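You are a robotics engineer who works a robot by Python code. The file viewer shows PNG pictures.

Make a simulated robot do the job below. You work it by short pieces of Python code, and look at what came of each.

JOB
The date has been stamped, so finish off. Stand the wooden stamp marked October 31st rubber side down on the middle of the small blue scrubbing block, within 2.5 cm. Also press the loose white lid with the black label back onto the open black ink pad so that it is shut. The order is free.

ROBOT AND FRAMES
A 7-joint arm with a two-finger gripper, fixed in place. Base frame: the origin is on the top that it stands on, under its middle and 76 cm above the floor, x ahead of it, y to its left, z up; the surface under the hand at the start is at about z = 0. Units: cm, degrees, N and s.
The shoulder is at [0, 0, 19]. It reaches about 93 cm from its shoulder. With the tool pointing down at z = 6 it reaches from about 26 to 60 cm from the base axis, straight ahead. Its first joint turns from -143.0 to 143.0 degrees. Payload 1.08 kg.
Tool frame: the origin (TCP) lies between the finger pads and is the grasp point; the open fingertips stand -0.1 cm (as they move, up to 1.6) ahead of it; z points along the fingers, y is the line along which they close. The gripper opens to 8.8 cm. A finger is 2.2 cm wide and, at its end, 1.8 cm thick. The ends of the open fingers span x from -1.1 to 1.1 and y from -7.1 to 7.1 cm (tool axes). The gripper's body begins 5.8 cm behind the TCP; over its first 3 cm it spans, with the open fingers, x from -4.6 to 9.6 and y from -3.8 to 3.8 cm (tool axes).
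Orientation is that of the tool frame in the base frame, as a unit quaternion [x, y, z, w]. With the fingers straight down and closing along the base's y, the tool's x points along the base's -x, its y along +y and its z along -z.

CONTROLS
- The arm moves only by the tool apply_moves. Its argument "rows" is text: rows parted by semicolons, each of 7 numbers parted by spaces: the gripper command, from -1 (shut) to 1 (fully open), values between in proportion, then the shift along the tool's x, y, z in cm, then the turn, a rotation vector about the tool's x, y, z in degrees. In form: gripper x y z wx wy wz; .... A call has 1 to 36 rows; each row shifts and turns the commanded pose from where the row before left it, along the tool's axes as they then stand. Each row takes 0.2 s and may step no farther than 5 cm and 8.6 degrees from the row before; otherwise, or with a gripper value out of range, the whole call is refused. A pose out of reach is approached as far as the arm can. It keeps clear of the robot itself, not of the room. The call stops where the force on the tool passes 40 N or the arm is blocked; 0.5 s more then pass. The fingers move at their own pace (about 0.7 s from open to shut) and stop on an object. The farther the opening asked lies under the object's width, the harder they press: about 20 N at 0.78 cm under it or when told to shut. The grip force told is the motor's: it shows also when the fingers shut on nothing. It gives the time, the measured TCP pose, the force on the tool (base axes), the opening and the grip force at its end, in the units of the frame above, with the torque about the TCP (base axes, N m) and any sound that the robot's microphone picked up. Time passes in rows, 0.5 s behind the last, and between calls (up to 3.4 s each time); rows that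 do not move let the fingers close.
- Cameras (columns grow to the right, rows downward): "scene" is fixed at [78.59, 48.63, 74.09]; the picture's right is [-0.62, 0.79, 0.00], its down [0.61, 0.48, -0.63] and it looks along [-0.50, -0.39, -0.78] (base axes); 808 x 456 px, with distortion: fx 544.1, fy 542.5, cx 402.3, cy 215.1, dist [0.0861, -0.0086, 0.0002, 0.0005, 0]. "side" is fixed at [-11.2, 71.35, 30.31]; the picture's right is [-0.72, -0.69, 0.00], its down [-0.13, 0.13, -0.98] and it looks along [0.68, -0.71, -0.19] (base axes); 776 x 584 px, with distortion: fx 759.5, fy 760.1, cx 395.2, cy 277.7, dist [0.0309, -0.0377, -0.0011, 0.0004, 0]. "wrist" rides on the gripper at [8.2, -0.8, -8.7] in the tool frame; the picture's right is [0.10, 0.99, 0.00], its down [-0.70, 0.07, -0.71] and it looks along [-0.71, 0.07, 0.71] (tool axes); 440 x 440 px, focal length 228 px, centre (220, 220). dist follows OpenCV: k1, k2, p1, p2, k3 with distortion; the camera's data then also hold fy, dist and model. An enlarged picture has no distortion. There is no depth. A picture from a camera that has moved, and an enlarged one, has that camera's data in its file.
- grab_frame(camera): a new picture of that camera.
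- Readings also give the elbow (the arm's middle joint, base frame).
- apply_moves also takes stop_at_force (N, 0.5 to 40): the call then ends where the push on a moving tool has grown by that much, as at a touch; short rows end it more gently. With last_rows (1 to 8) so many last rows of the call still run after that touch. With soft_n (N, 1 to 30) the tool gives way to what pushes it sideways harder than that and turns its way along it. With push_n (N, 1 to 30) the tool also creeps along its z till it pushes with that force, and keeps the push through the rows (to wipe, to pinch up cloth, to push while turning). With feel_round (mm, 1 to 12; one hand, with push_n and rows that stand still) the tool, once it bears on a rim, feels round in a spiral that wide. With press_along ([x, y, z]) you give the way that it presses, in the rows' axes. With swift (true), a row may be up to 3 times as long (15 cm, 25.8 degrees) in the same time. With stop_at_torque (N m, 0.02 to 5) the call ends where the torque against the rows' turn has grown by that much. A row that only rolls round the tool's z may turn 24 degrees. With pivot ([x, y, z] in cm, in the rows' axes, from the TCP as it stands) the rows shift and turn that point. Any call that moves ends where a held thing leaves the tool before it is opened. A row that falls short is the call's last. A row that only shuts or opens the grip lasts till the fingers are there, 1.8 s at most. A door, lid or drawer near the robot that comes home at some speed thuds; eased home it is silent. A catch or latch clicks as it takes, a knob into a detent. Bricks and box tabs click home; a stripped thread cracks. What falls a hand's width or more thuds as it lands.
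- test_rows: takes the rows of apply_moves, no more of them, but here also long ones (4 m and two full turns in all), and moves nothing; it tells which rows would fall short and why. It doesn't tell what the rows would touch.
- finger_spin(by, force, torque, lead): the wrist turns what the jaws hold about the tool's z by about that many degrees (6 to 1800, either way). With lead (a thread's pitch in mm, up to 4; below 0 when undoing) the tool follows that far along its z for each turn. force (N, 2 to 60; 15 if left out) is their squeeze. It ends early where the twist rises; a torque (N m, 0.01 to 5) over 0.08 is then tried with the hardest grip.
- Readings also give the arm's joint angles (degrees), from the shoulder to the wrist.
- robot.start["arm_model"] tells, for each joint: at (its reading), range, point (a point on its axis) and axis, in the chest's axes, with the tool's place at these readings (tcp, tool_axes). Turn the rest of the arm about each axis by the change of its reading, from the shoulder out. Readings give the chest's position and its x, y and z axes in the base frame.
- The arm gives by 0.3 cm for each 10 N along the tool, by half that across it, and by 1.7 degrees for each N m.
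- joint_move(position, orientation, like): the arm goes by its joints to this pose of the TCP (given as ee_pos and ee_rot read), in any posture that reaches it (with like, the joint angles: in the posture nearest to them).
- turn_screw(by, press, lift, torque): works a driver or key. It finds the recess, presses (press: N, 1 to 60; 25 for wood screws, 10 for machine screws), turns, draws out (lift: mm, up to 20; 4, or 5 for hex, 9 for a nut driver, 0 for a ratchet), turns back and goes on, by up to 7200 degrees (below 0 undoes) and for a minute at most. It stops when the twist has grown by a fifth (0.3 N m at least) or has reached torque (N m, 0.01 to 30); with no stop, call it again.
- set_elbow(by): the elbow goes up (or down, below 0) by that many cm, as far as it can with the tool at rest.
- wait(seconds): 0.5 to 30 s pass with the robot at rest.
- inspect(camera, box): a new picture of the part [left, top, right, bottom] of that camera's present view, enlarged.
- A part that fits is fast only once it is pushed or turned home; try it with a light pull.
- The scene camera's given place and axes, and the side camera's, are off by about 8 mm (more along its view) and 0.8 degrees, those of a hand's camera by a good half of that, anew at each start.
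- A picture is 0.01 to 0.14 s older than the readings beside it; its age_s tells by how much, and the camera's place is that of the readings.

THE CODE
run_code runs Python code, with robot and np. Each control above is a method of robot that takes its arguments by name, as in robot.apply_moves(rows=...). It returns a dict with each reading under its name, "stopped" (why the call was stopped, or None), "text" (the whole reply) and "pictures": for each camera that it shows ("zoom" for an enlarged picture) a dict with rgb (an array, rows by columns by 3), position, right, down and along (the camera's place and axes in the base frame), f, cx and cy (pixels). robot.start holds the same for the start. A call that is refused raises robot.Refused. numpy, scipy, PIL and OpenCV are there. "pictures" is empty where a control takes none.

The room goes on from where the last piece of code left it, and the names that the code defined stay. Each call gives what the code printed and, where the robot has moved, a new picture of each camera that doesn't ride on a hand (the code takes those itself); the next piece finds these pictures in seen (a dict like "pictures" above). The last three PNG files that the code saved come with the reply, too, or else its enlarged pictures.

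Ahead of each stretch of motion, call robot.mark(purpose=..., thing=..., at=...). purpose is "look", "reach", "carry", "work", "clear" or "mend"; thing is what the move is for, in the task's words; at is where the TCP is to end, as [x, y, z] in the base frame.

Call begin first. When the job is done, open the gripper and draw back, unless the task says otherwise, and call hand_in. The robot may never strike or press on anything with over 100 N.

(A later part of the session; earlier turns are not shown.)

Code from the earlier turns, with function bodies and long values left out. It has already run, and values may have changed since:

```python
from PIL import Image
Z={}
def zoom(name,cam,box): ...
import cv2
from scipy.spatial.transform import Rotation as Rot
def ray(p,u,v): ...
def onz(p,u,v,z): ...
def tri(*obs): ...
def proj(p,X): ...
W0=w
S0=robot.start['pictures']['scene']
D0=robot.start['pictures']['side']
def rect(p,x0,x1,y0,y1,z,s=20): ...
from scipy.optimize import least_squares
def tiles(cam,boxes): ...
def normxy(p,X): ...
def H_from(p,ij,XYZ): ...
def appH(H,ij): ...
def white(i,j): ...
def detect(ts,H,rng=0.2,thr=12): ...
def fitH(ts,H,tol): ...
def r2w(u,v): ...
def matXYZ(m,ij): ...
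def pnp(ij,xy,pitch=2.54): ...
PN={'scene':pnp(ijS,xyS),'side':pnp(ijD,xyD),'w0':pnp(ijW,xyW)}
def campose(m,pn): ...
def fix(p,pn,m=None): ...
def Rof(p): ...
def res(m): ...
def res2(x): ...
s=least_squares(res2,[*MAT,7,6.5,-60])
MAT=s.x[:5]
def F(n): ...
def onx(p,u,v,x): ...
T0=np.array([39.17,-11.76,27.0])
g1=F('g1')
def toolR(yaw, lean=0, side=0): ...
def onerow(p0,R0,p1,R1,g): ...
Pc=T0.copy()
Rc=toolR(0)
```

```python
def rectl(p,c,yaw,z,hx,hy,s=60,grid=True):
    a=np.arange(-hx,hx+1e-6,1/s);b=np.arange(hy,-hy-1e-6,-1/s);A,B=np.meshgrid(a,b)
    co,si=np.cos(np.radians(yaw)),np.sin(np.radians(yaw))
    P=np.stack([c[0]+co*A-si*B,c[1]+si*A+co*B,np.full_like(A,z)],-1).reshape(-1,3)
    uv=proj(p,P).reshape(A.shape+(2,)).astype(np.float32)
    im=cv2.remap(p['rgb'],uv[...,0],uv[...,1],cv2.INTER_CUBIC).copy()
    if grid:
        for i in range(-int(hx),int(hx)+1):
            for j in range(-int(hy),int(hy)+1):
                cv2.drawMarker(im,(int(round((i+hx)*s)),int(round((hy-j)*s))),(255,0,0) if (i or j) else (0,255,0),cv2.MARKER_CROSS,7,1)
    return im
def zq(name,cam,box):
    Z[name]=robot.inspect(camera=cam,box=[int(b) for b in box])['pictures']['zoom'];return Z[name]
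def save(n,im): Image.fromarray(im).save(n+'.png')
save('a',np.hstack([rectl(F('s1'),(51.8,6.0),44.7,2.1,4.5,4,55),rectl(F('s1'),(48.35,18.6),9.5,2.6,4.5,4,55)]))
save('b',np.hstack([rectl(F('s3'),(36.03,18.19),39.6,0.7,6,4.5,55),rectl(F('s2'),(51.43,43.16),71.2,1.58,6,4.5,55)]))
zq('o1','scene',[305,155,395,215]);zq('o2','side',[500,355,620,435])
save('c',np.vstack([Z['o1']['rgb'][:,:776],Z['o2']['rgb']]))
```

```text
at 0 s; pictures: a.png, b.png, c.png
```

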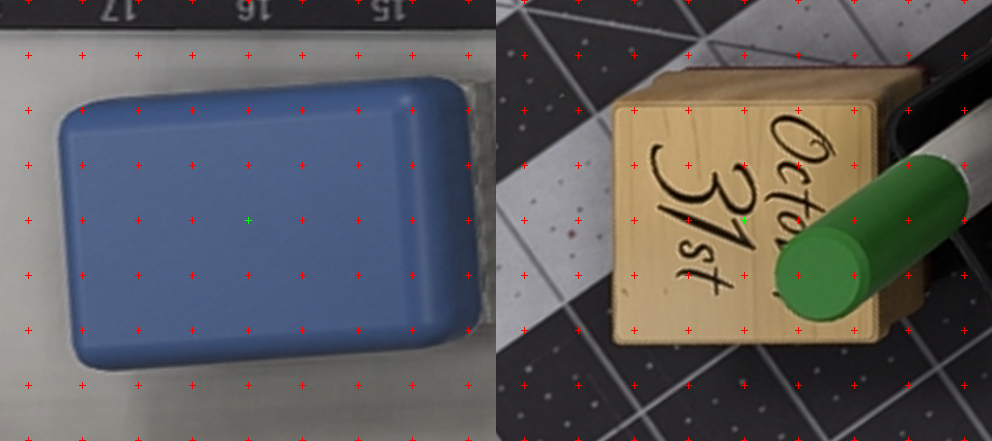

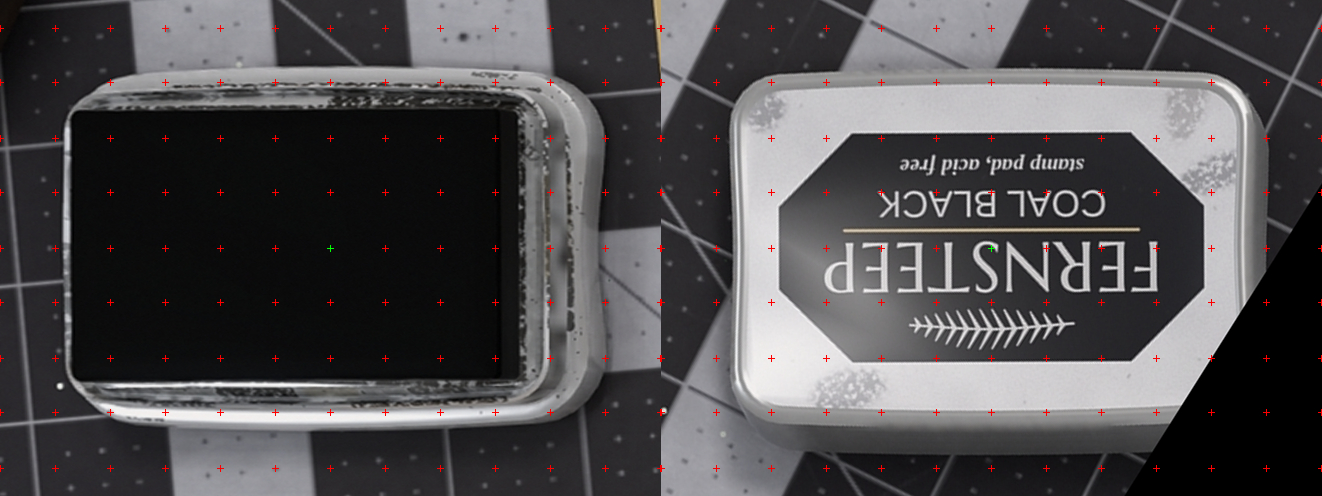

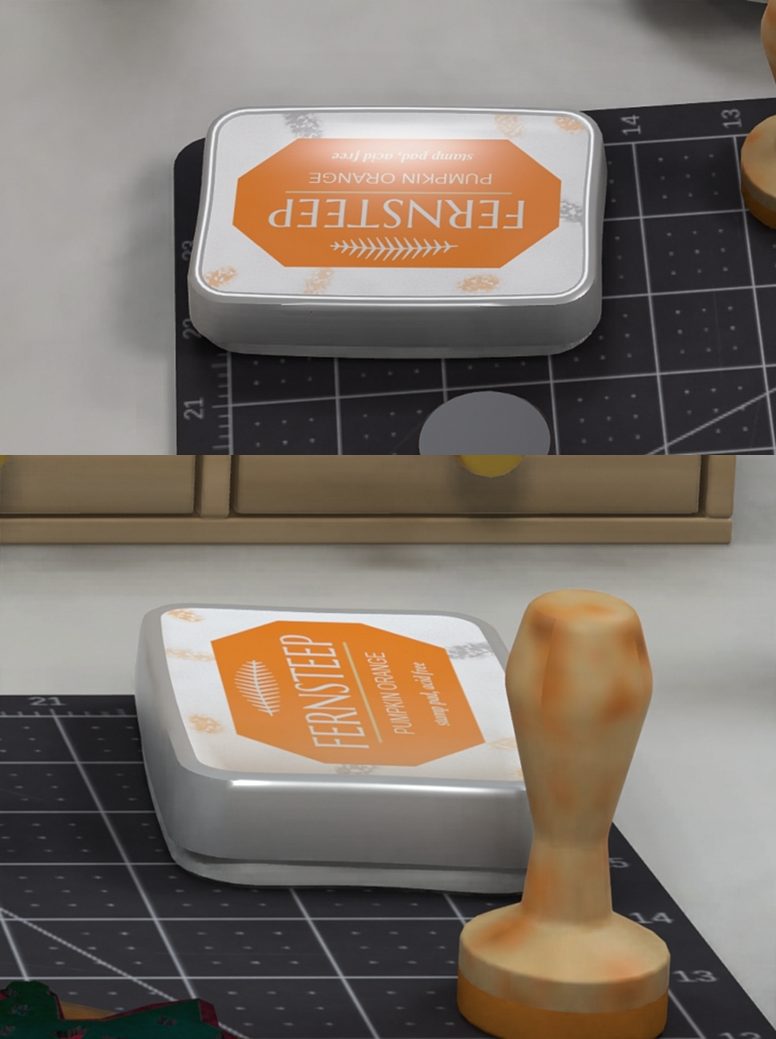

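```python
for a,b in [((286,192),(345,642-455)),((511,193),(382,747-455)),((287,267),(211,640-455)),((503,267),(236,741-455))]:
    print('closed orange top',tri((F('o1'),*a),(F('o2'),*b)))
from scipy.spatial.transform import Slerp
from math import comb
CMD={'p':np.array([39.2,-11.76,27.0]),'R':toolR(0),'g':1.0}
def bez(P,t):
    n=len(P)-1;return sum(comb(n,k)*(1-t)**(n-k)*t**k*np.array(P[k],float) for k in range(n+1))
def ease(t): t=min(max(t,0),1);return t*t*(3-2*t)
def curve(ctrl,R1,g1,n,rspan=(0,1),gspan=(0,1),start=None):
    st=start or (CMD['p'],CMD['R'],CMD['g'])
    P=[st[0]]+list(ctrl);sl=Slerp([0,1],Rot.concatenate([st[1],R1]))
    tt=np.linspace(0,1,400);pts=np.array([bez(P,t) for t in tt]);L=np.r_[0,np.cumsum(np.linalg.norm(np.diff(pts,axis=0),axis=1))]+tt*1e-9
    out=[]
    for k in range(1,n+1):
        u=k/n;p=bez(P,np.interp(ease(u)*L[-1],L,tt))
        out.append((p,sl(ease((u-rspan[0])/(rspan[1]-rspan[0]))),st[2]+(g1-st[2])*min(max((u-gspan[0])/(gspan[1]-gspan[0]),0),1)))
    return out
def torows(poses):
    p,R=CMD['p'],CMD['R'];rows=[]
    for q,Q,g in poses:
        rows.append(onerow(p,R,q,Q,g));p,R=np.array(q,float),Q
    return ';'.join(rows)
def show(r):
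    print({k:r.get(k) for k in('stopped','time_s','ee_pos','ee_rot','ft_force','wrist_torque','finger_gap','grasp_force','joint angles')})
def go(poses,**kw):
    r=robot.apply_moves(rows=torows(poses),**kw)
    if r['stopped'] or 'push_n' in kw or 'soft_n' in kw:
        CMD.update(p=np.array(r['ee_pos'],float),R=Rot.from_quat(r['ee_rot']),g=poses[-1][2])
    else: CMD.update(p=np.array(poses[-1][0],float),R=poses[-1][1],g=poses[-1][2])
    print(r['text']);return r
def gcmd(gap): return gap/8.8*2-1
ST=np.array([48.37,18.58])
ps=curve([[40,0,27],[46,17,19],[*ST,13],[*ST,6.5]],toolR(9.5),gcmd(5.6),15,gspan=(0.2,0.75))
print(robot.test_rows(rows=torows(ps+[([*ST,2.4],toolR(9.5),0.2),([*ST,7],toolR(9.5),0.2),([51.8,6,7],toolR(48.4),0.2),([51.8,6,4.3],toolR(48.4),0.2)]))['text'])
robot.mark(purpose='reach',thing='wooden stamp marked October 31st',at=[*ST,2.4])
r=go(ps)
print(r['pictures'].keys())
W1=robot.grab_frame(camera='wrist')['pictures']['wrist'];print({a:b for a,b in W1.items() if a!='rgb'})
zq('w1','wrist',[70,40,370,340]);save('a',cv2.resize(Z['w1']['rgb'],None,fx=2,fy=2,interpolation=cv2.INTER_CUBIC))
zq('d5','side',[240,270,440,430]);save('b',Z['d5']['rgb'])
zq('s5','scene',[290,220,460,340]);save('c',Z['s5']['rgb'])
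```

```text
closed orange top (array([34.22, -2.75,  2.16]), [0.021718573592926588, 0.021718573592938058])
closed orange top (array([30.83,  1.41,  2.09]), [0.013161580521555001, 0.013161580521558892])
closed orange top (array([35.97, -1.08,  2.19]), [0.027880125846636787, 0.02788012584663201])
closed orange top (array([32.77,  2.87,  2.1 ]), [0.04024242618183932, 0.040242426181833164])
every row is in reach
time_s: 3.4
ee_pos: [48.36, 18.61, 6.4]
ee_rot: [-0.084, 0.996, 0.002, 0.0]
ft_force: [0.1, 0.5, -0.1]
wrist_torque: [0.03, 0.0, 0.06]
finger_gap: 5.74
grasp_force: 2.7
joint angles: [-11.6, 22.9, -7.6, 14.2, 7.0, 17.9, 12.0]
elbow: [35.67, 13.5, 40.34]
joints allow a turn about the tool's z of: [160.0, -200.0]
chest position: [0.1, 0.05, 27.49]
chest axes: [[1.0, 0.0, 0.0], [0.0, 1.0, 0.0], [0.0, 0.0, 1.0]]
dict_keys([])
{'position': array([40.45, 16.36, 15.2 ]), 'right': array([-0.27,  0.96,  0.  ]), 'down': array([0.68, 0.19, 0.71]), 'along': array([ 0.68,  0.19, -0.71]), 'f': 227.8, 'cx': 220.0, 'cy': 220.0, 'age_s': 0.035}
at 4 s; pictures: scene, side, a.png, b.png, c.png
```

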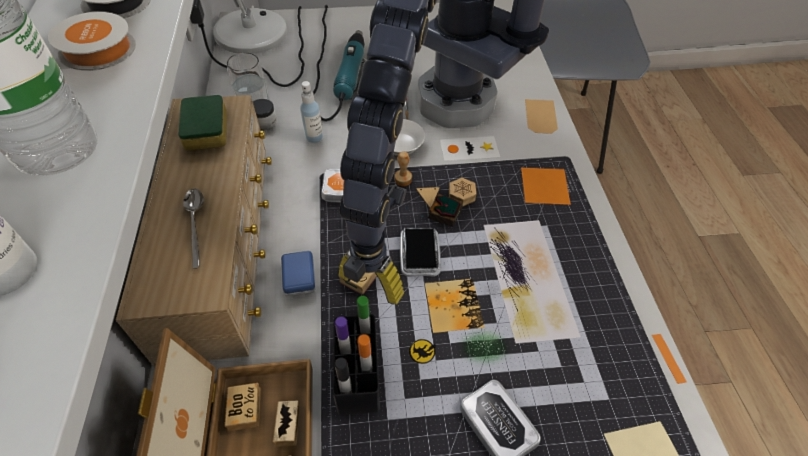

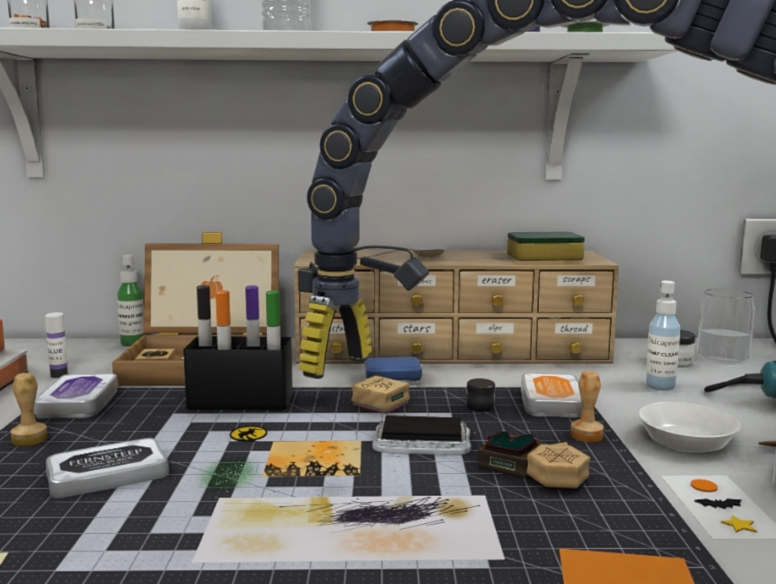

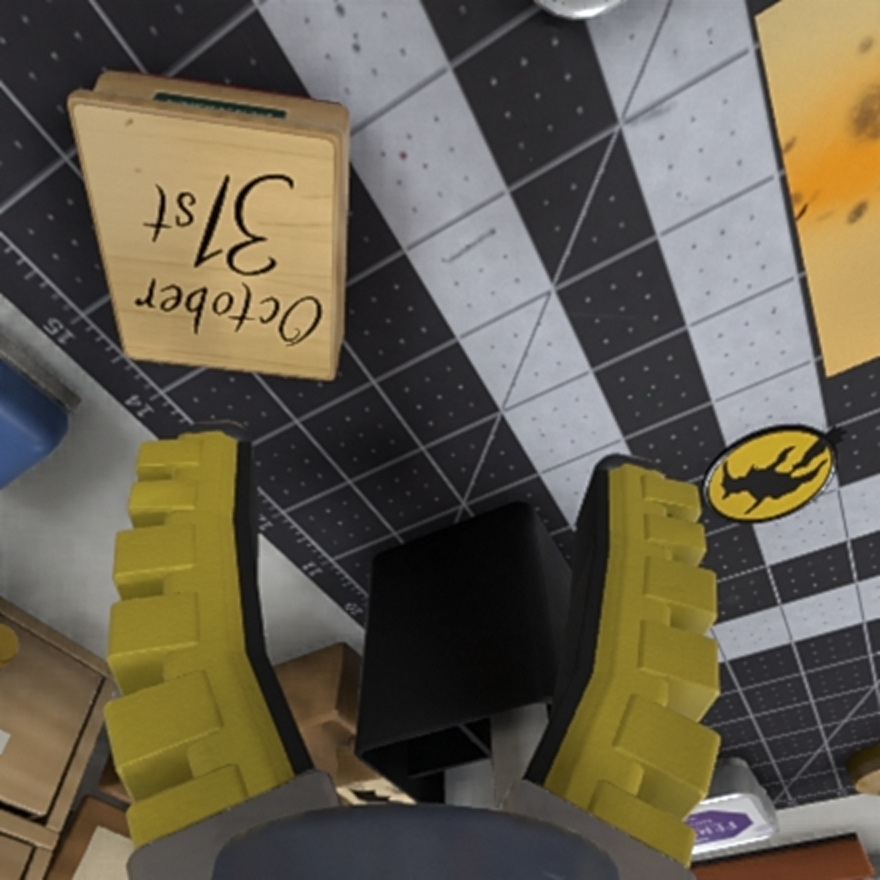

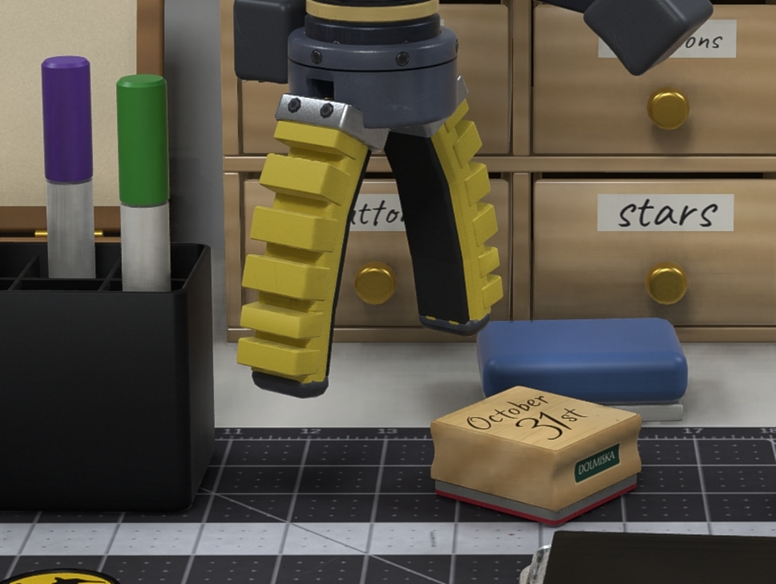

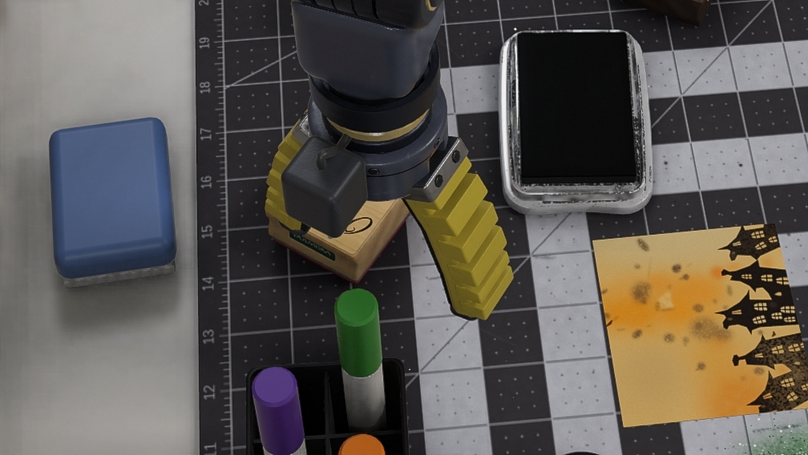

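```python
def wfit(W,boxes):
    ts=tiles('wrist',boxes)
    H,ij,xy=fitH(ts,H_from(W,ijW0,matXYZ(MAT,ijW0)),0.002)
    return pnp(ij,xy)
# hand-eye from the first wrist view
c0,R0=campose(MAT,PN['w0'])
HE_R=R0@Rof(W0).T; HE_t=Rof(W0)@(c0-W0['position'])
def wfix(p):
    q=dict(p);R=HE_R@Rof(p);q['position']=p['position']+Rof(p).T@HE_t;q['right'],q['down'],q['along']=R;return q
ijW0=[(2,-2),(8,-2),(8,3),(2,3)]
PN['w1']=wfit(wfix(W1),[[0,0,240,240],[200,0,440,240]])
c1,R1=campose(MAT,PN['w1']);print(PN['w1'][2],c1,wfix(W1)['position'],W1['position'],np.degrees(Rot.from_matrix(R1.T@Rof(wfix(W1))).as_rotvec()))
w1=fix(Z['w1'],PN['w1'])
C=[]
for a,b in [((70,97),(640,415)),((340,133),(549,454)),((335,380),(431,423)),((126,359),(520,386))]:
    X=tri((w1,a[0]/2,a[1]/2),(F('d5'),*b));print(X);C.append(X[0])
print(np.mean(C,0))
for a,b in [((295,104),(439,181)),((327,109),(456,156))]:
    print('screw',tri((F('d5'),*a),(F('s5'),*b)))
S1=robot.grab_frame(camera='scene')['pictures']['scene'];D1=robot.grab_frame(camera='side')['pictures']['side']
save('a',np.vstack([cv2.absdiff(S1['rgb'],S0['rgb'])[:,:776],cv2.absdiff(D1['rgb'],D0['rgb'])]))
save('b',rectl(w1,np.mean(C,0),9.5,2.6,4,4,70))
```

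```text
Traceback (most recent call last):
  File "code13", line 11, in <module>
    PN['w1']=wfit(wfix(W1),[[0,0,240,240],[200,0,440,240]])
             ~~~~^^^^^^^^^^^^^^^^^^^^^^^^^^^^^^^^^^^^^^^^^^
  File "code13", line 3, in wfit
    H,ij,xy=fitH(ts,H_from(W,ijW0,matXYZ(MAT,ijW0)),0.002)
            ~~~~^^^^^^^^^^^^^^^^^^^^^^^^^^^^^^^^^^^^^^^^^^
  File "code5", line 44, in fitH
    H,m=cv2.findHomography(ij,xy,cv2.RANSAC,tol);m=m.ravel()>0
        ~~~~~~~~~~~~~~~~~~^^^^^^^^^^^^^^^^^^^^^^
cv2.error: OpenCV(4.12.0) /io/opencv/modules/calib3d/src/fundam.cpp:383: error: (-5:Bad argument) The input arrays should be 2D or 3D point sets in function 'findHomography'
at 4 s; pictures: 042_zoom.png, 043_zoom.png
```

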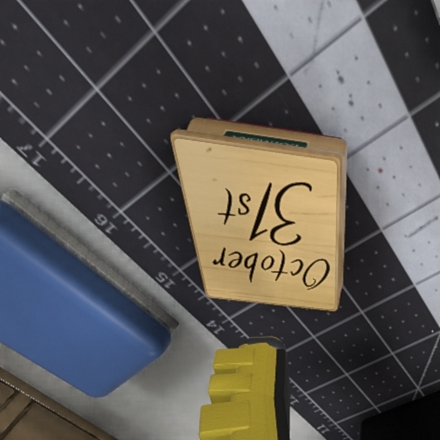

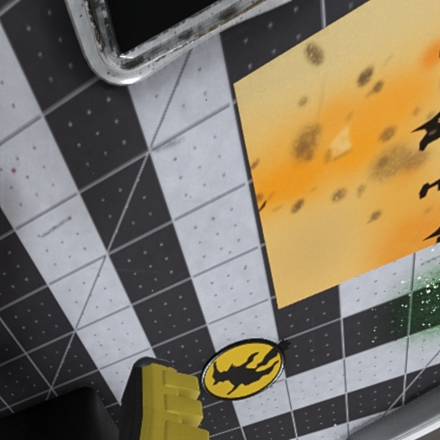

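```python
def toij(X):
    c,s=np.cos(np.radians(MAT[3])),np.sin(np.radians(MAT[3]));d=(np.array(X)[:2]-MAT[:2])/MAT[4]
    return np.array([c*d[0]+s*d[1],-s*d[0]+c*d[1]])
def handfit(p,uvs,sc=2):
    uvs=(np.array(uvs,float)+0.5)/sc-0.5
    f=np.array([toij(onz(wfix(p),*uv,MAT[2])) for uv in uvs]);print('offsets cm',((f-np.round(f))*2.5).T)
    return pnp(np.round(f),(uvs-[p['cx'],p['cy']])/p['f'])
PN['w1']=handfit(Z['w1'],[(622,122),(553,289),(503,410),(467,503),(455,67),(510,190),(410,247),(659,238),(688,325),(586,368),(749,50),(781,173),(376,380),(130,10),(67,156),(460,335)])
c1,R1=campose(MAT,PN['w1']);print(PN['w1'][2],c1,wfix(W1)['position'],W1['position'],np.degrees(Rot.from_matrix(R1.T@Rof(wfix(W1))).as_rotvec()))
w1=fix(Z['w1'],PN['w1'])
C=[]
for a,b in [((70,97),(640,415)),((340,133),(549,454)),((335,380),(431,423)),((126,359),(520,386))]:
    X=tri((w1,a[0]/2,a[1]/2),(F('d5'),*b));print(X);C.append(X[0])
print(np.mean(C,0))
for a,b in [((295,104),(439,181)),((327,109),(456,156))]:
    X=tri((F('d5'),*a),(F('s5'),*b));print('screw',X,CMD['R'].inv().apply(X[0]-CMD['p']))
for a,b in(((229,273),(401,99)),((267,271),(435,80))):
    X=tri((F('g1'),*a),(F('g2'),*b));print('screw0',toolR(0).inv().apply(X[0]-[39.2,-11.76,27]))
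S1=robot.grab_frame(camera='scene')['pictures']['scene'];D1=robot.grab_frame(camera='side')['pictures']['side']
save('a',np.vstack([cv2.absdiff(S1['rgb'],S0['rgb'])[:,:776],cv2.absdiff(D1['rgb'],D0['rgb'])]))
save('b',rectl(w1,np.mean(C,0),9.5,2.6,4,4,70))
```

```text
offsets cm [[ 0.01 -0.01 -0.05 -0.06  0.12  0.06  0.04  0.06 -0.07 -0.16  0.04  0.01
   0.01 -0.94  0.09 -0.04]
 [ 0.26  0.28  0.32  0.41  0.36  0.33  0.41  0.24  0.25  0.19  0.16  0.3
   0.39  0.77  0.36  0.36]]
25.030285439705366 [40.69 15.85 15.25] [39.83 16.65 15.15] [40.45 16.36 15.2 ] [1.53 1.68 2.12]
(array([44.46, 11.23,  2.51]), [0.1858992109419724, 0.18589921094197046])
(array([43.85, 15.58,  2.49]), [0.0020043862540060557, 0.002004386253999164])
(array([48.32, 16.35,  2.64]), [0.126831041554292, 0.12683104155429006])
(array([48.87, 12.11,  2.73]), [0.22764312341434337, 0.22764312341434423])
[46.37 13.82  2.59]
screw (array([48.55, 21.26, 13.24]), [0.03458038938705151, 0.034580389387060664]) [-0.61  2.61 -6.74]
screw (array([47.36, 21.06, 13.25]), [0.020732633590980123, 0.020732633590987627]) [ 0.59  2.61 -6.75]
screw0 [-0.55  2.79 -6.85]
screw0 [ 0.65  2.78 -6.86]
at 4 s; pictures: a.png, b.png
```

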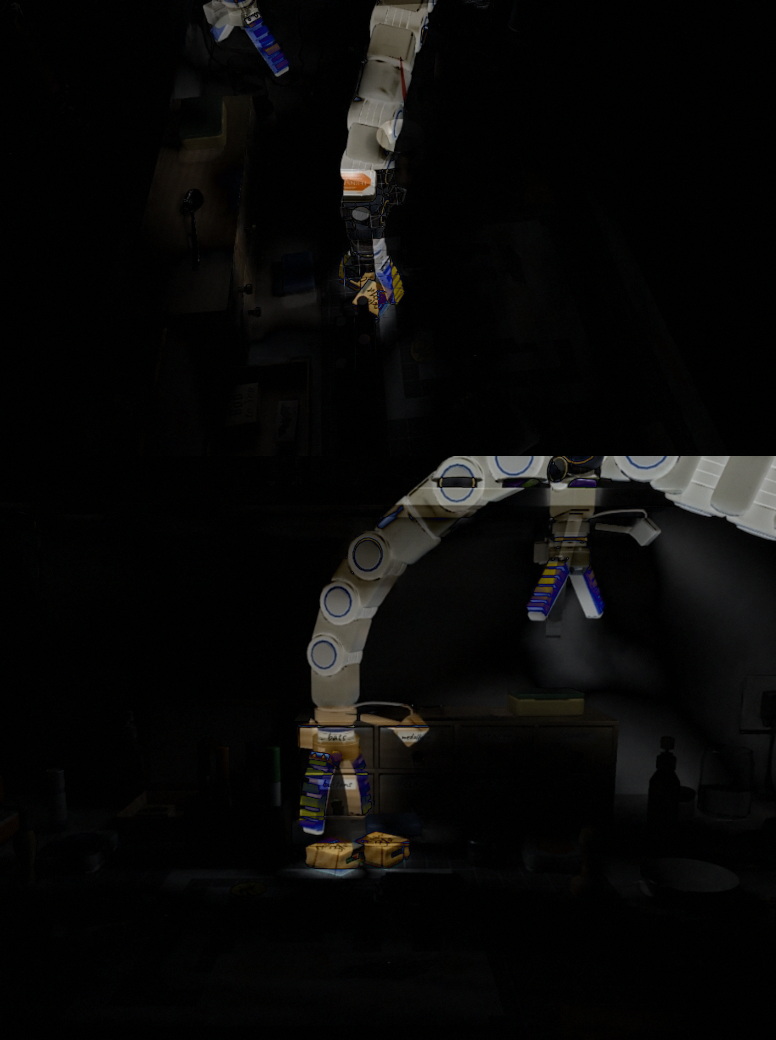

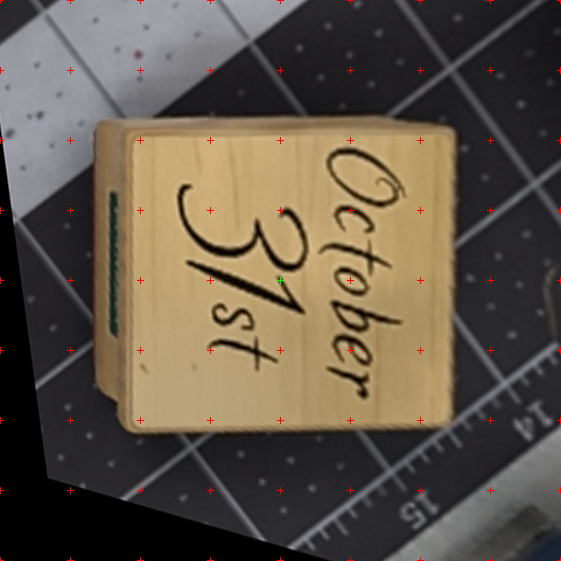

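```python
PN['w1']=handfit(Z['w1'],[(622,122),(553,289),(503,410),(467,503),(455,67),(510,190),(410,247),(659,238),(688,325),(586,368),(749,50),(781,173),(376,380),(67,156),(460,335)])
c1,R1=campose(MAT,PN['w1']);print(PN['w1'][2],c1,wfix(W1)['position'],W1['position'],np.degrees(Rot.from_matrix(R1.T@Rof(wfix(W1))).as_rotvec()))
w1=fix(Z['w1'],PN['w1'])
C=[]
for a,b in [((70,97),(640,415)),((340,133),(549,454)),((335,380),(431,423)),((126,359),(520,386))]:
    X=tri((w1,a[0]/2,a[1]/2),(F('d5'),*b));print(X);C.append(X[0])
print(np.mean(C,0), tri((F('s5'),353,255),(F('d5'),431,423)))
save('b',np.hstack([rectl(w1,np.mean(C,0),9.5,2.6,4,4,60),rectl(F('s5'),np.mean(C,0),9.5,2.6,4,4,60)]))
def ontool(p,u,v,x):
    o,d=ray(p,u,v);o=CMD['R'].inv().apply(o-CMD['p']);d=CMD['R'].inv().apply(d);return o+d*(x-o[0])/d[0]
for uv in [(371,150),(349,222),(337,290),(329,376),(322,395),(312,350),(430,140),(455,215),(468,318),(470,334),(502,282)]:
    print(uv,ontool(F('d5'),*uv,1.08))
```

```text
offsets cm [[ 0.01 -0.01 -0.05 -0.06  0.12  0.06  0.04  0.06 -0.07 -0.16  0.04  0.01
   0.01  0.09 -0.04]
 [ 0.26  0.28  0.32  0.41  0.36  0.33  0.41  0.24  0.25  0.19  0.16  0.3
   0.39  0.36  0.36]]
4.0582562253503704 [39.98 16.07 15.38] [39.83 16.65 15.15] [40.45 16.36 15.2 ] [0.94 0.06 0.28]
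(array([44.17, 11.24,  2.58]), [0.013658456287991248, 0.013658456287993309])
(array([43.64, 15.64,  2.53]), [0.1226265129491022, 0.12262651294909445])
(array([48.33, 16.24,  2.56]), [0.04293657812716513, 0.04293657812716235])
(array([48.92, 11.84,  2.59]), [0.06130075573510967, 0.0613007557351275])
[46.27 13.74  2.57] (array([48.22, 16.23,  2.6 ]), [0.049905897549679896, 0.04990589754968672])
(371, 150) [ 1.08  1.23 -5.38]
(349, 222) [ 1.08  2.27 -3.46]
(337, 290) [ 1.08  2.85 -1.58]
(329, 376) [1.08 3.25 0.88]
(322, 395) [1.08 3.57 1.36]
(312, 350) [ 1.08  3.99 -0.08]
(430, 140) [ 1.08 -1.55 -5.15]
(455, 215) [ 1.08 -2.76 -2.6 ]
(468, 318) [ 1.08 -3.4   0.78]
(470, 334) [ 1.08 -3.5   1.31]
(502, 282) [ 1.08 -5.17  0.05]
at 4 s; pictures: b.png
```

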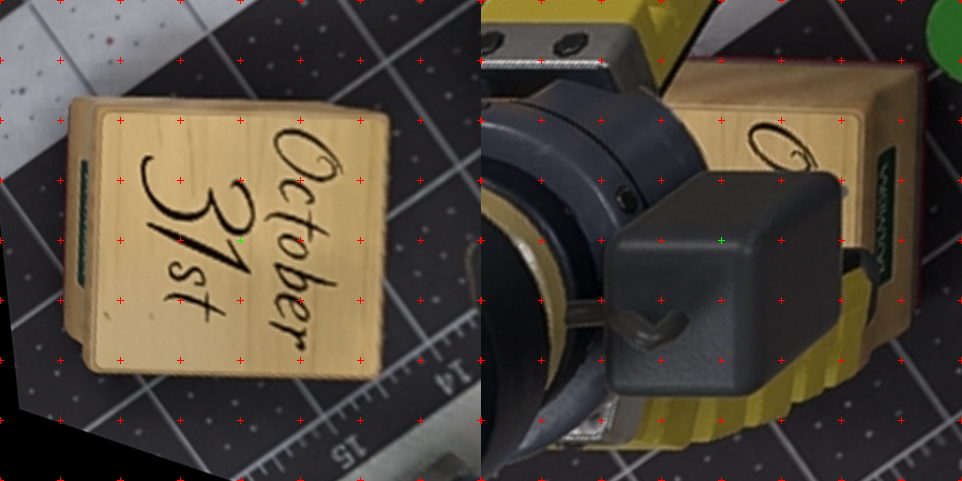

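```python
ST=np.array([46.25,13.7])
robot.mark(purpose='reach',thing='wooden stamp marked October 31st',at=[*ST,2.25])
r=go(curve([[*ST,6.7],[*ST,6.0],[*ST,2.25]],toolR(8),CMD['g'],8,rspan=(0,0.6)))
def views(sbox,dbox,wbox=[90,90,350,350]):
    zq('w','wrist',wbox);save('a',cv2.resize(Z['w']['rgb'],None,fx=2,fy=2,interpolation=cv2.INTER_CUBIC))
    zq('d','side',dbox);save('b',Z['d']['rgb'])
    zq('s','scene',sbox);save('c',Z['s']['rgb'])
views([270,215,440,335],[300,320,460,440])
```

```text
time_s: 5.6
ee_pos: [46.24, 13.69, 2.12]
ee_rot: [-0.071, 0.997, -0.002, 0.001]
ft_force: [0.0, -0.8, 0.0]
wrist_torque: [0.0, 0.01, 0.02]
finger_gap: 5.74
grasp_force: 3.0
joint angles: [-9.7, 22.8, -6.3, 18.0, 7.0, 13.1, 7.7]
elbow: [35.87, 10.8, 38.6]
joints allow a turn about the tool's z of: [160.0, -180.0]
chest position: [0.1, 0.05, 27.49]
chest axes: [[1.0, 0.0, 0.0], [0.0, 1.0, 0.0], [0.0, 0.0, 1.0]]
at 6 s; pictures: scene, side, a.png, b.png, c.png
```

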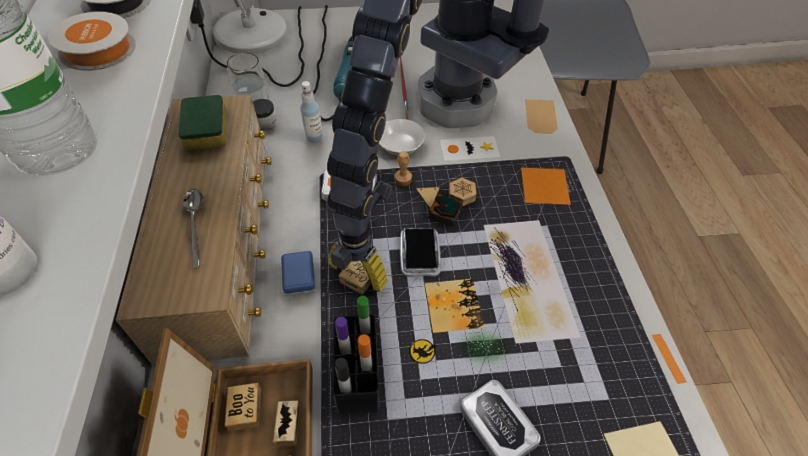

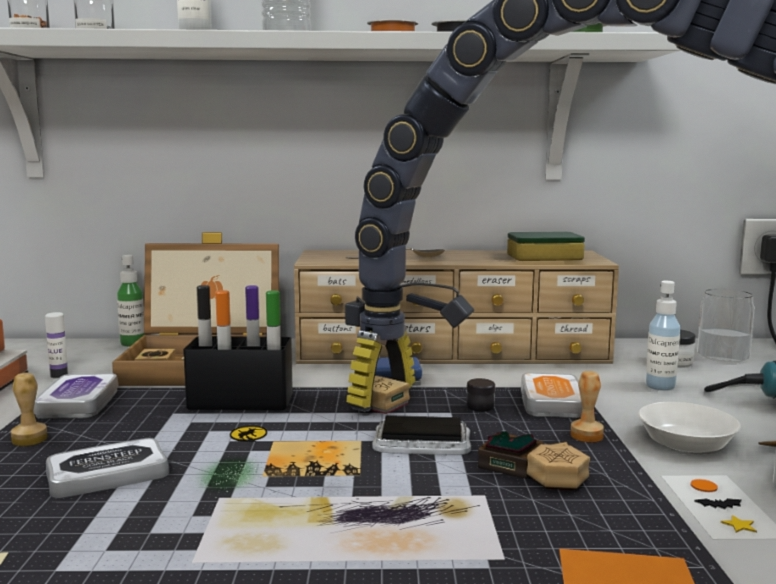

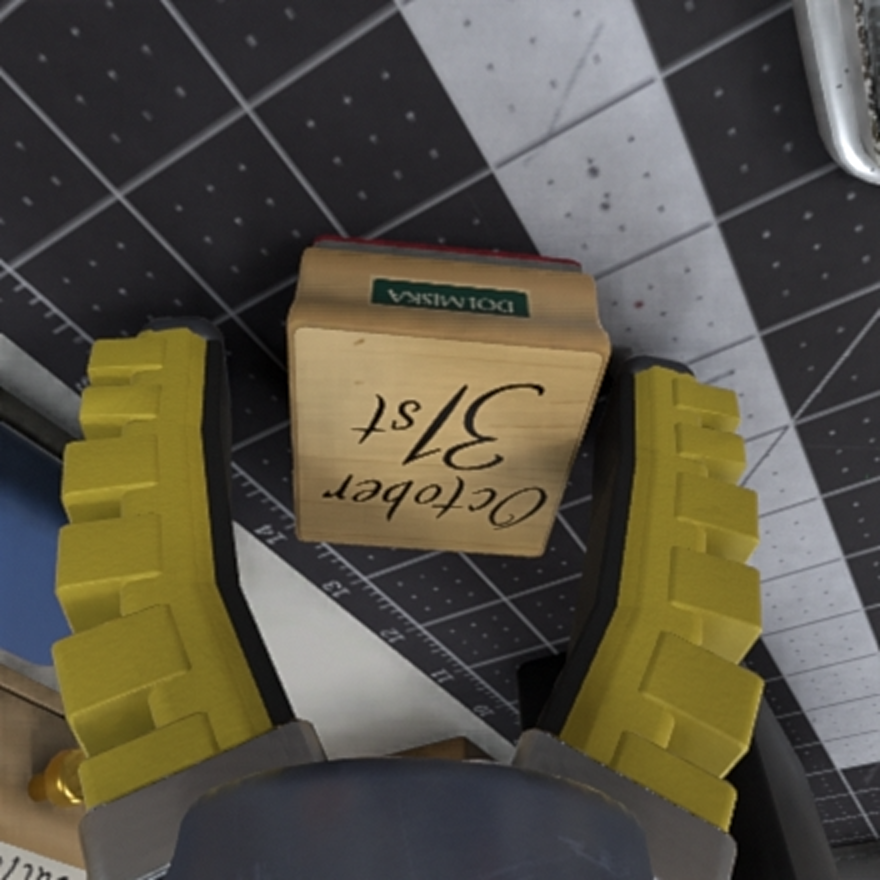

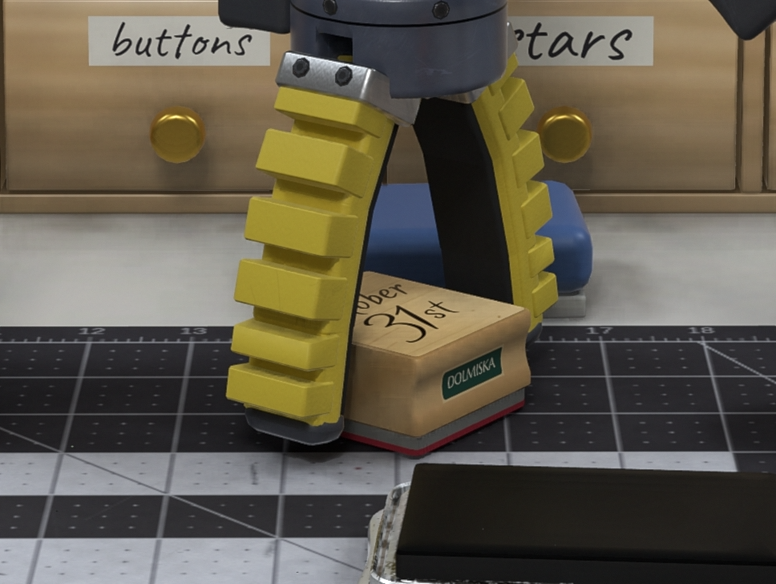

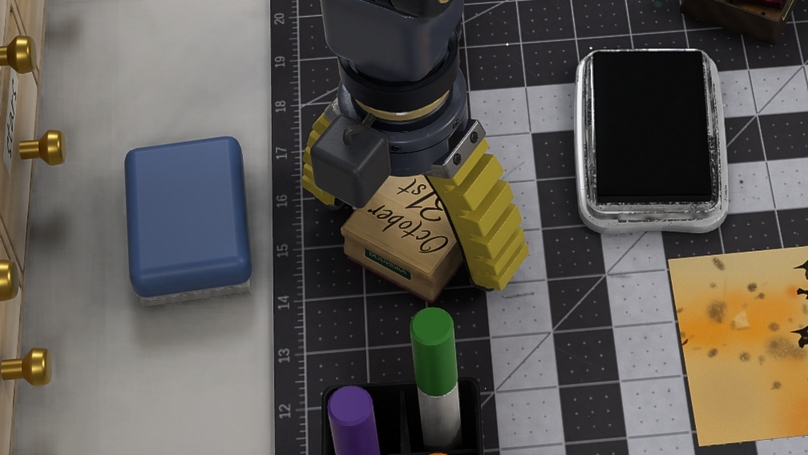

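```python
r=go([(CMD['p'],CMD['R'],-1)])
BL=np.array([51.78,5.98])
if 3.6<r['finger_gap']<4.8:
    robot.mark(purpose='carry',thing='wooden stamp marked October 31st',at=[*BL,4.3])
    r=go(curve([[*ST,8.5],[*BL,8.5],[*BL,5.2]],toolR(48.4),-1,11,rspan=(0.12,0.95)))
views([230,205,400,325],[310,300,470,420])
```

```text
time_s: 6.5
ee_pos: [46.16, 13.63, 2.36]
ee_rot: [-0.071, 0.997, -0.002, 0.001]
ft_force: [-0.2, 0.3, 0.4]
mean force: [-0.02, 0.31, 0.61]
wrist_torque: [0.03, -0.02, 0.0]
finger_gap: 4.19
grasp_force: 20.0
joint angles: [-9.7, 22.7, -6.2, 18.0, 7.0, 13.2, 7.7]
elbow: [35.76, 10.59, 38.64]
joints allow a turn about the tool's z of: [160.0, -180.0]
chest position: [0.1, 0.05, 27.49]
chest axes: [[1.0, 0.0, 0.0], [0.0, 1.0, 0.0], [0.0, 0.0, 1.0]]
time_s: 9.2
ee_pos: [51.79, 5.92, 5.05]
ee_rot: [-0.41, 0.912, -0.003, -0.001]
ft_force: [0.5, -0.6, -0.9]
wrist_torque: [-0.02, 0.0, 0.01]
finger_gap: 4.19
grasp_force: 19.9
joint angles: [-4.3, 23.6, -1.9, 14.1, 1.3, 17.6, -41.3]
elbow: [38.21, 4.71, 39.3]
joints allow a turn about the tool's z of: [230.0, -130.0]
chest position: [0.1, 0.05, 27.49]
chest axes: [[1.0, 0.0, 0.0], [0.0, 1.0, 0.0], [0.0, 0.0, 1.0]]
at 9 s; pictures: scene, side, a.png, b.png, c.png
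```

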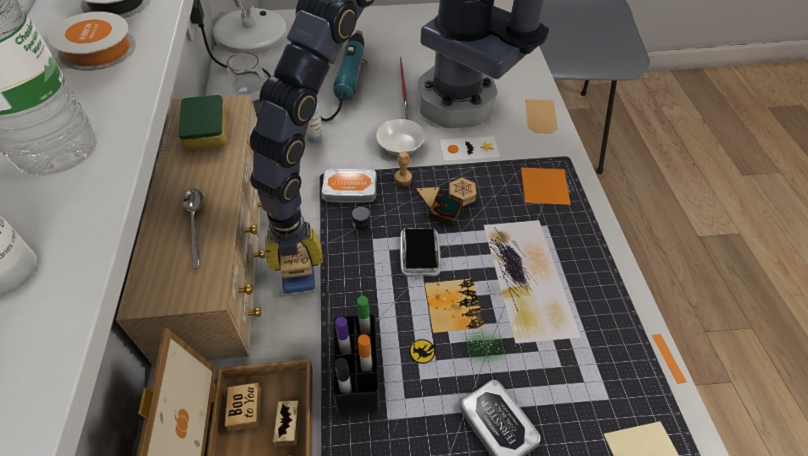

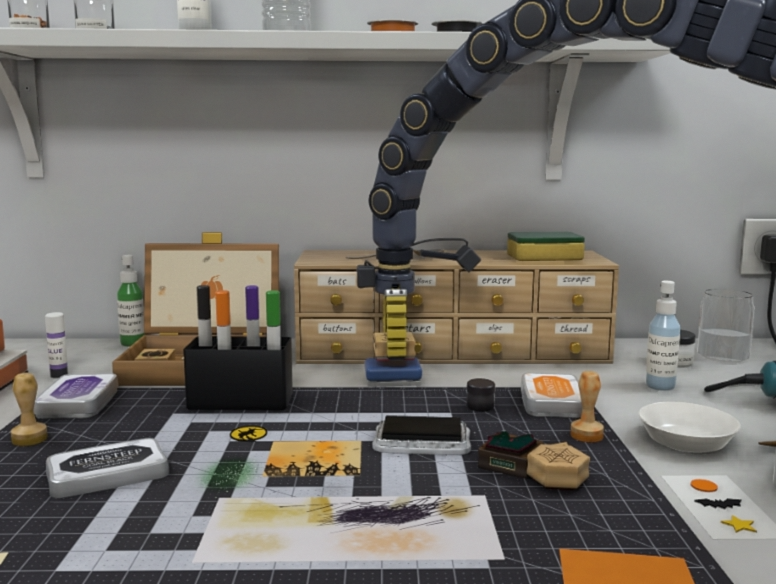

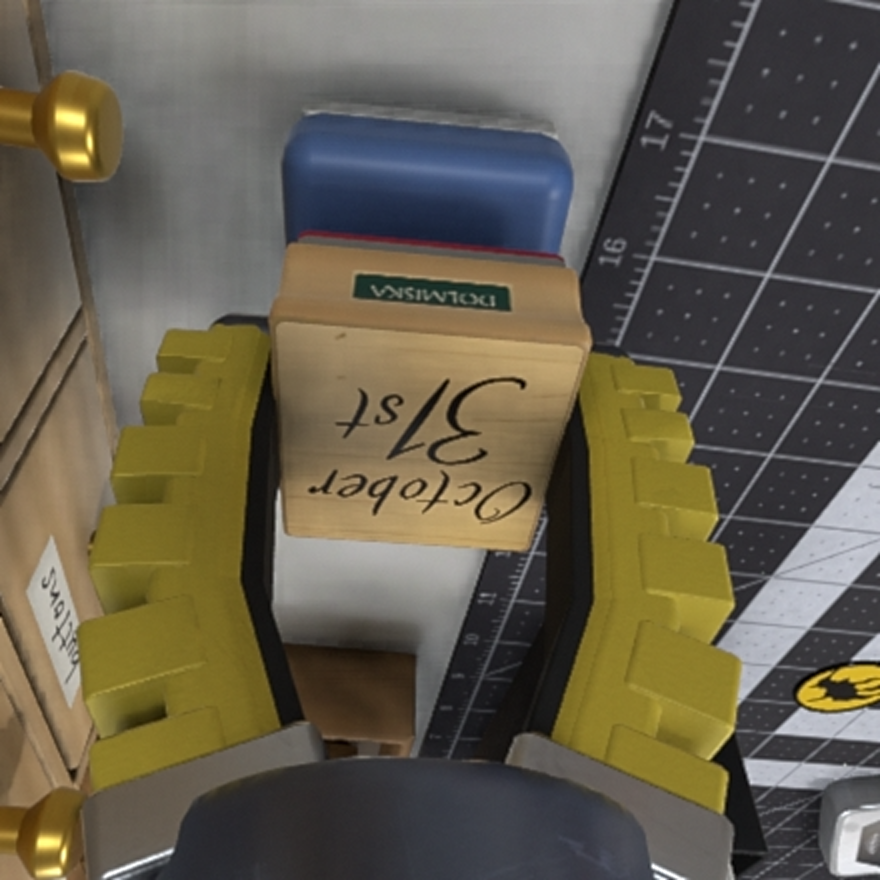

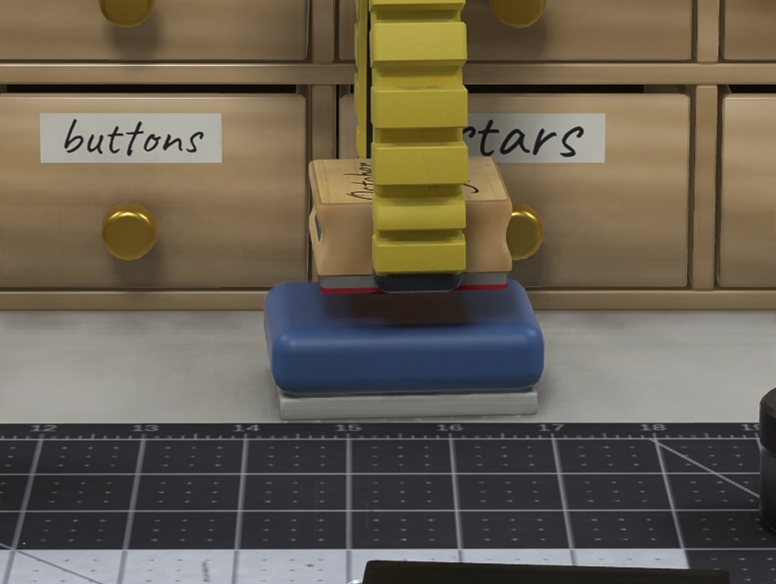

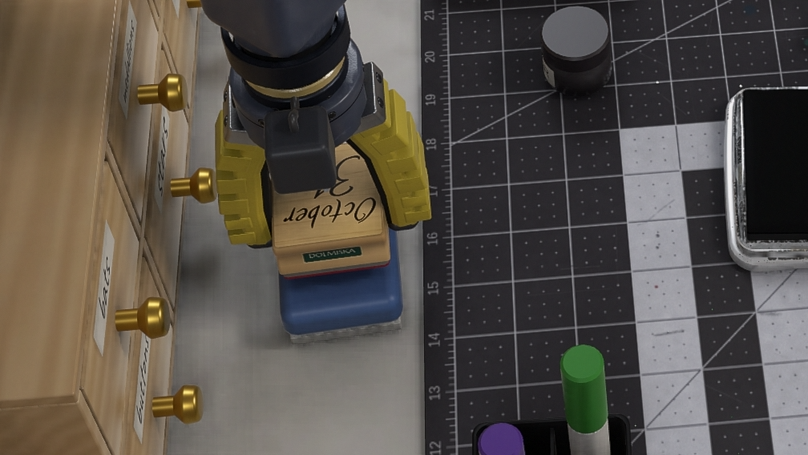

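```python
B2=BL+0.15*np.array([np.cos(np.radians(48.4)),np.sin(np.radians(48.4))])
R_=toolR(48.4)
r=go([([*B2,z],R_,-1) for z in (4.8,4.5,4.35,4.2,4.1)],stop_at_force=3)
views([230,205,400,325],[310,300,470,420])
```

```text
time_s: 10.8
ee_pos: [51.87, 6.01, 4.32]
ee_rot: [-0.41, 0.912, -0.002, 0.0]
ft_force: [0.5, 0.0, 0.0]
wrist_torque: [0.0, -0.03, 0.03]
finger_gap: 4.19
grasp_force: 19.8
joint angles: [-4.3, 24.1, -2.0, 13.8, 1.3, 17.4, -41.1]
elbow: [38.41, 4.21, 38.53]
joints allow a turn about the tool's z of: [230.0, -140.0]
chest position: [0.1, 0.05, 27.49]
chest axes: [[1.0, 0.0, 0.0], [0.0, 1.0, 0.0], [0.0, 0.0, 1.0]]
stopped in row 5: the force on the tool changed by as much as was asked; the commanded pose now lies on the row's line, as far along as the tool got
at 11 s; pictures: scene, side, a.png, b.png, c.png
```

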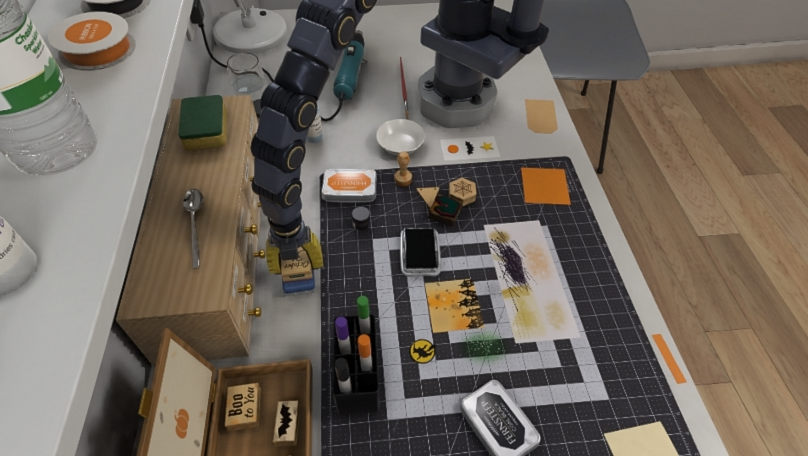

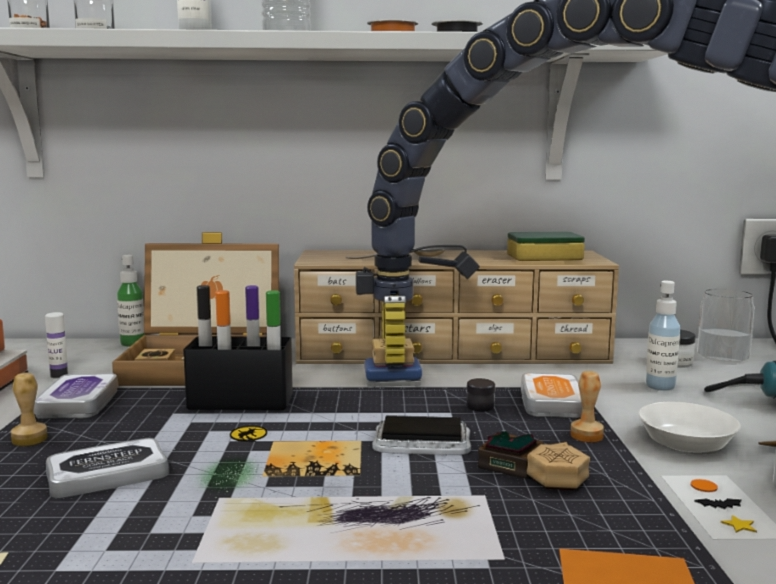

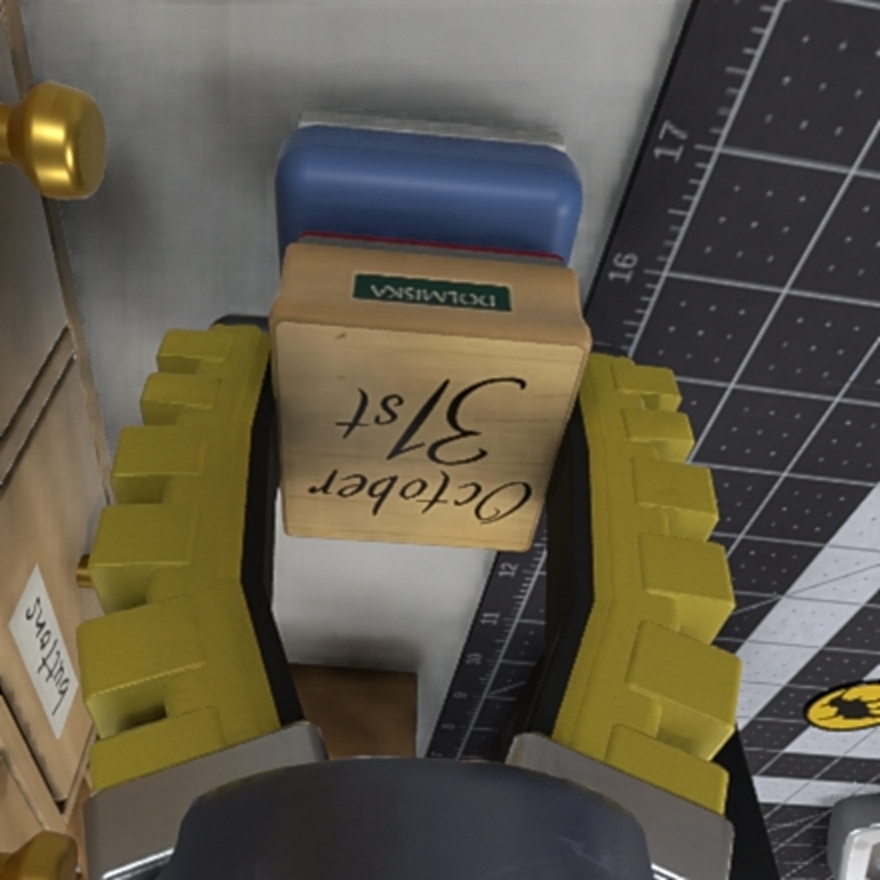

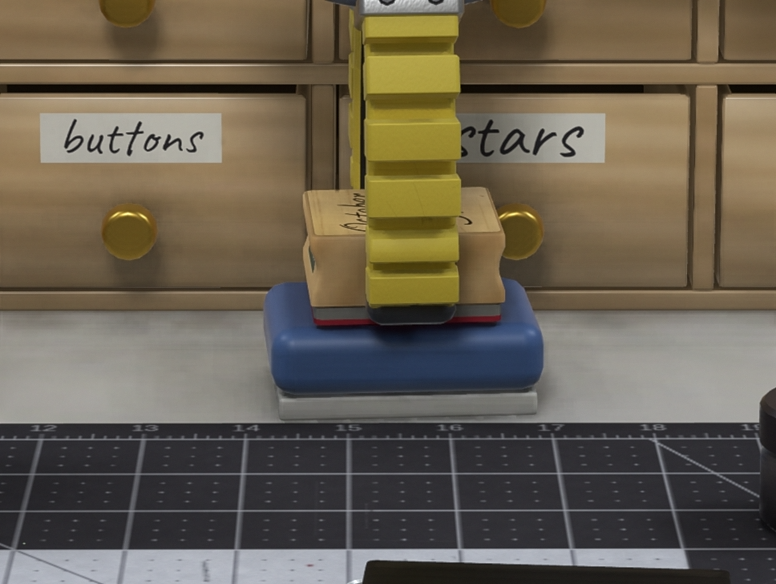

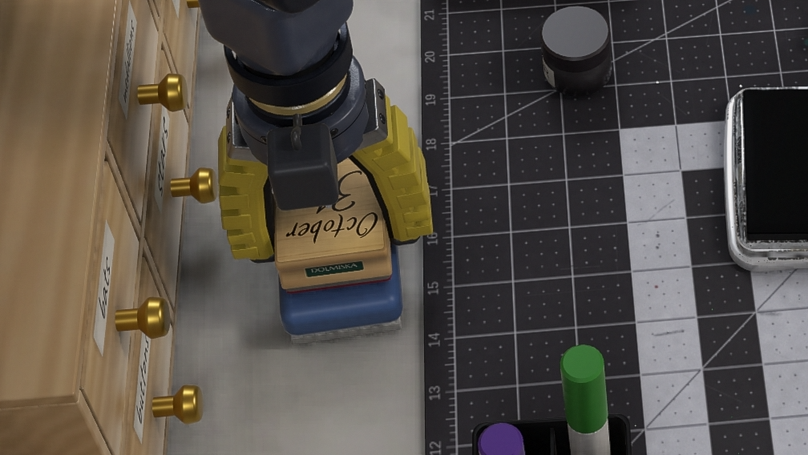

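```python
CMD.update(p=np.array([*B2,4.33]),R=toolR(48.4))
zq('s6','scene',[370,135,510,235]);zq('d6','side',[470,355,640,495]);zq('d7','side',[350,215,500,320])
save('a',Z['s6']['rgb']);save('b',Z['d6']['rgb']);save('c',Z['d7']['rgb'])
LID=np.array([51.43,43.16]);PAD=np.array([36.03,18.19])
for lean in (21,22,23,24,25,26):
    ps=[([*B2,12],toolR(48.4),0.3),([43,25,17],toolR(60,15),0.3),([*LID,6],toolR(71.2,lean),0.5),([*LID,1.9],toolR(71.2,lean),0.5),([*LID,6],toolR(71.2,lean),0.5),([*PAD,6],toolR(39.6,lean),0.5),([*PAD,2.4],toolR(39.6,lean),0.5)]
    print(lean,robot.test_rows(rows=torows(ps))['text'])
```

```text
21 would fall short: row 3, 4, 5 (row 3: joint 2 at its end (1 is at the shoulder); short by 0.8 cm and 0.0 degrees; another posture of the arm reaches the last pose)
22 would fall short: row 3, 4, 5 (row 3: the arm can't take that pose from this posture; short by 0.5 cm and 0.0 degrees; another posture of the arm reaches the last pose)
23 would fall short: row 4 (row 4: the arm can't take that pose from this posture; short by 3.1 cm and 0.0 degrees; another posture of the arm reaches the last pose)
24 would fall short: row 4 (row 4: joint 2 at its end (1 is at the shoulder); short by 2.2 cm and 0.0 degrees; another posture of the arm reaches the last pose)
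25 every row is in reach
26 every row is in reach
at 11 s; pictures: scene, side, a.png, b.png, c.png
```

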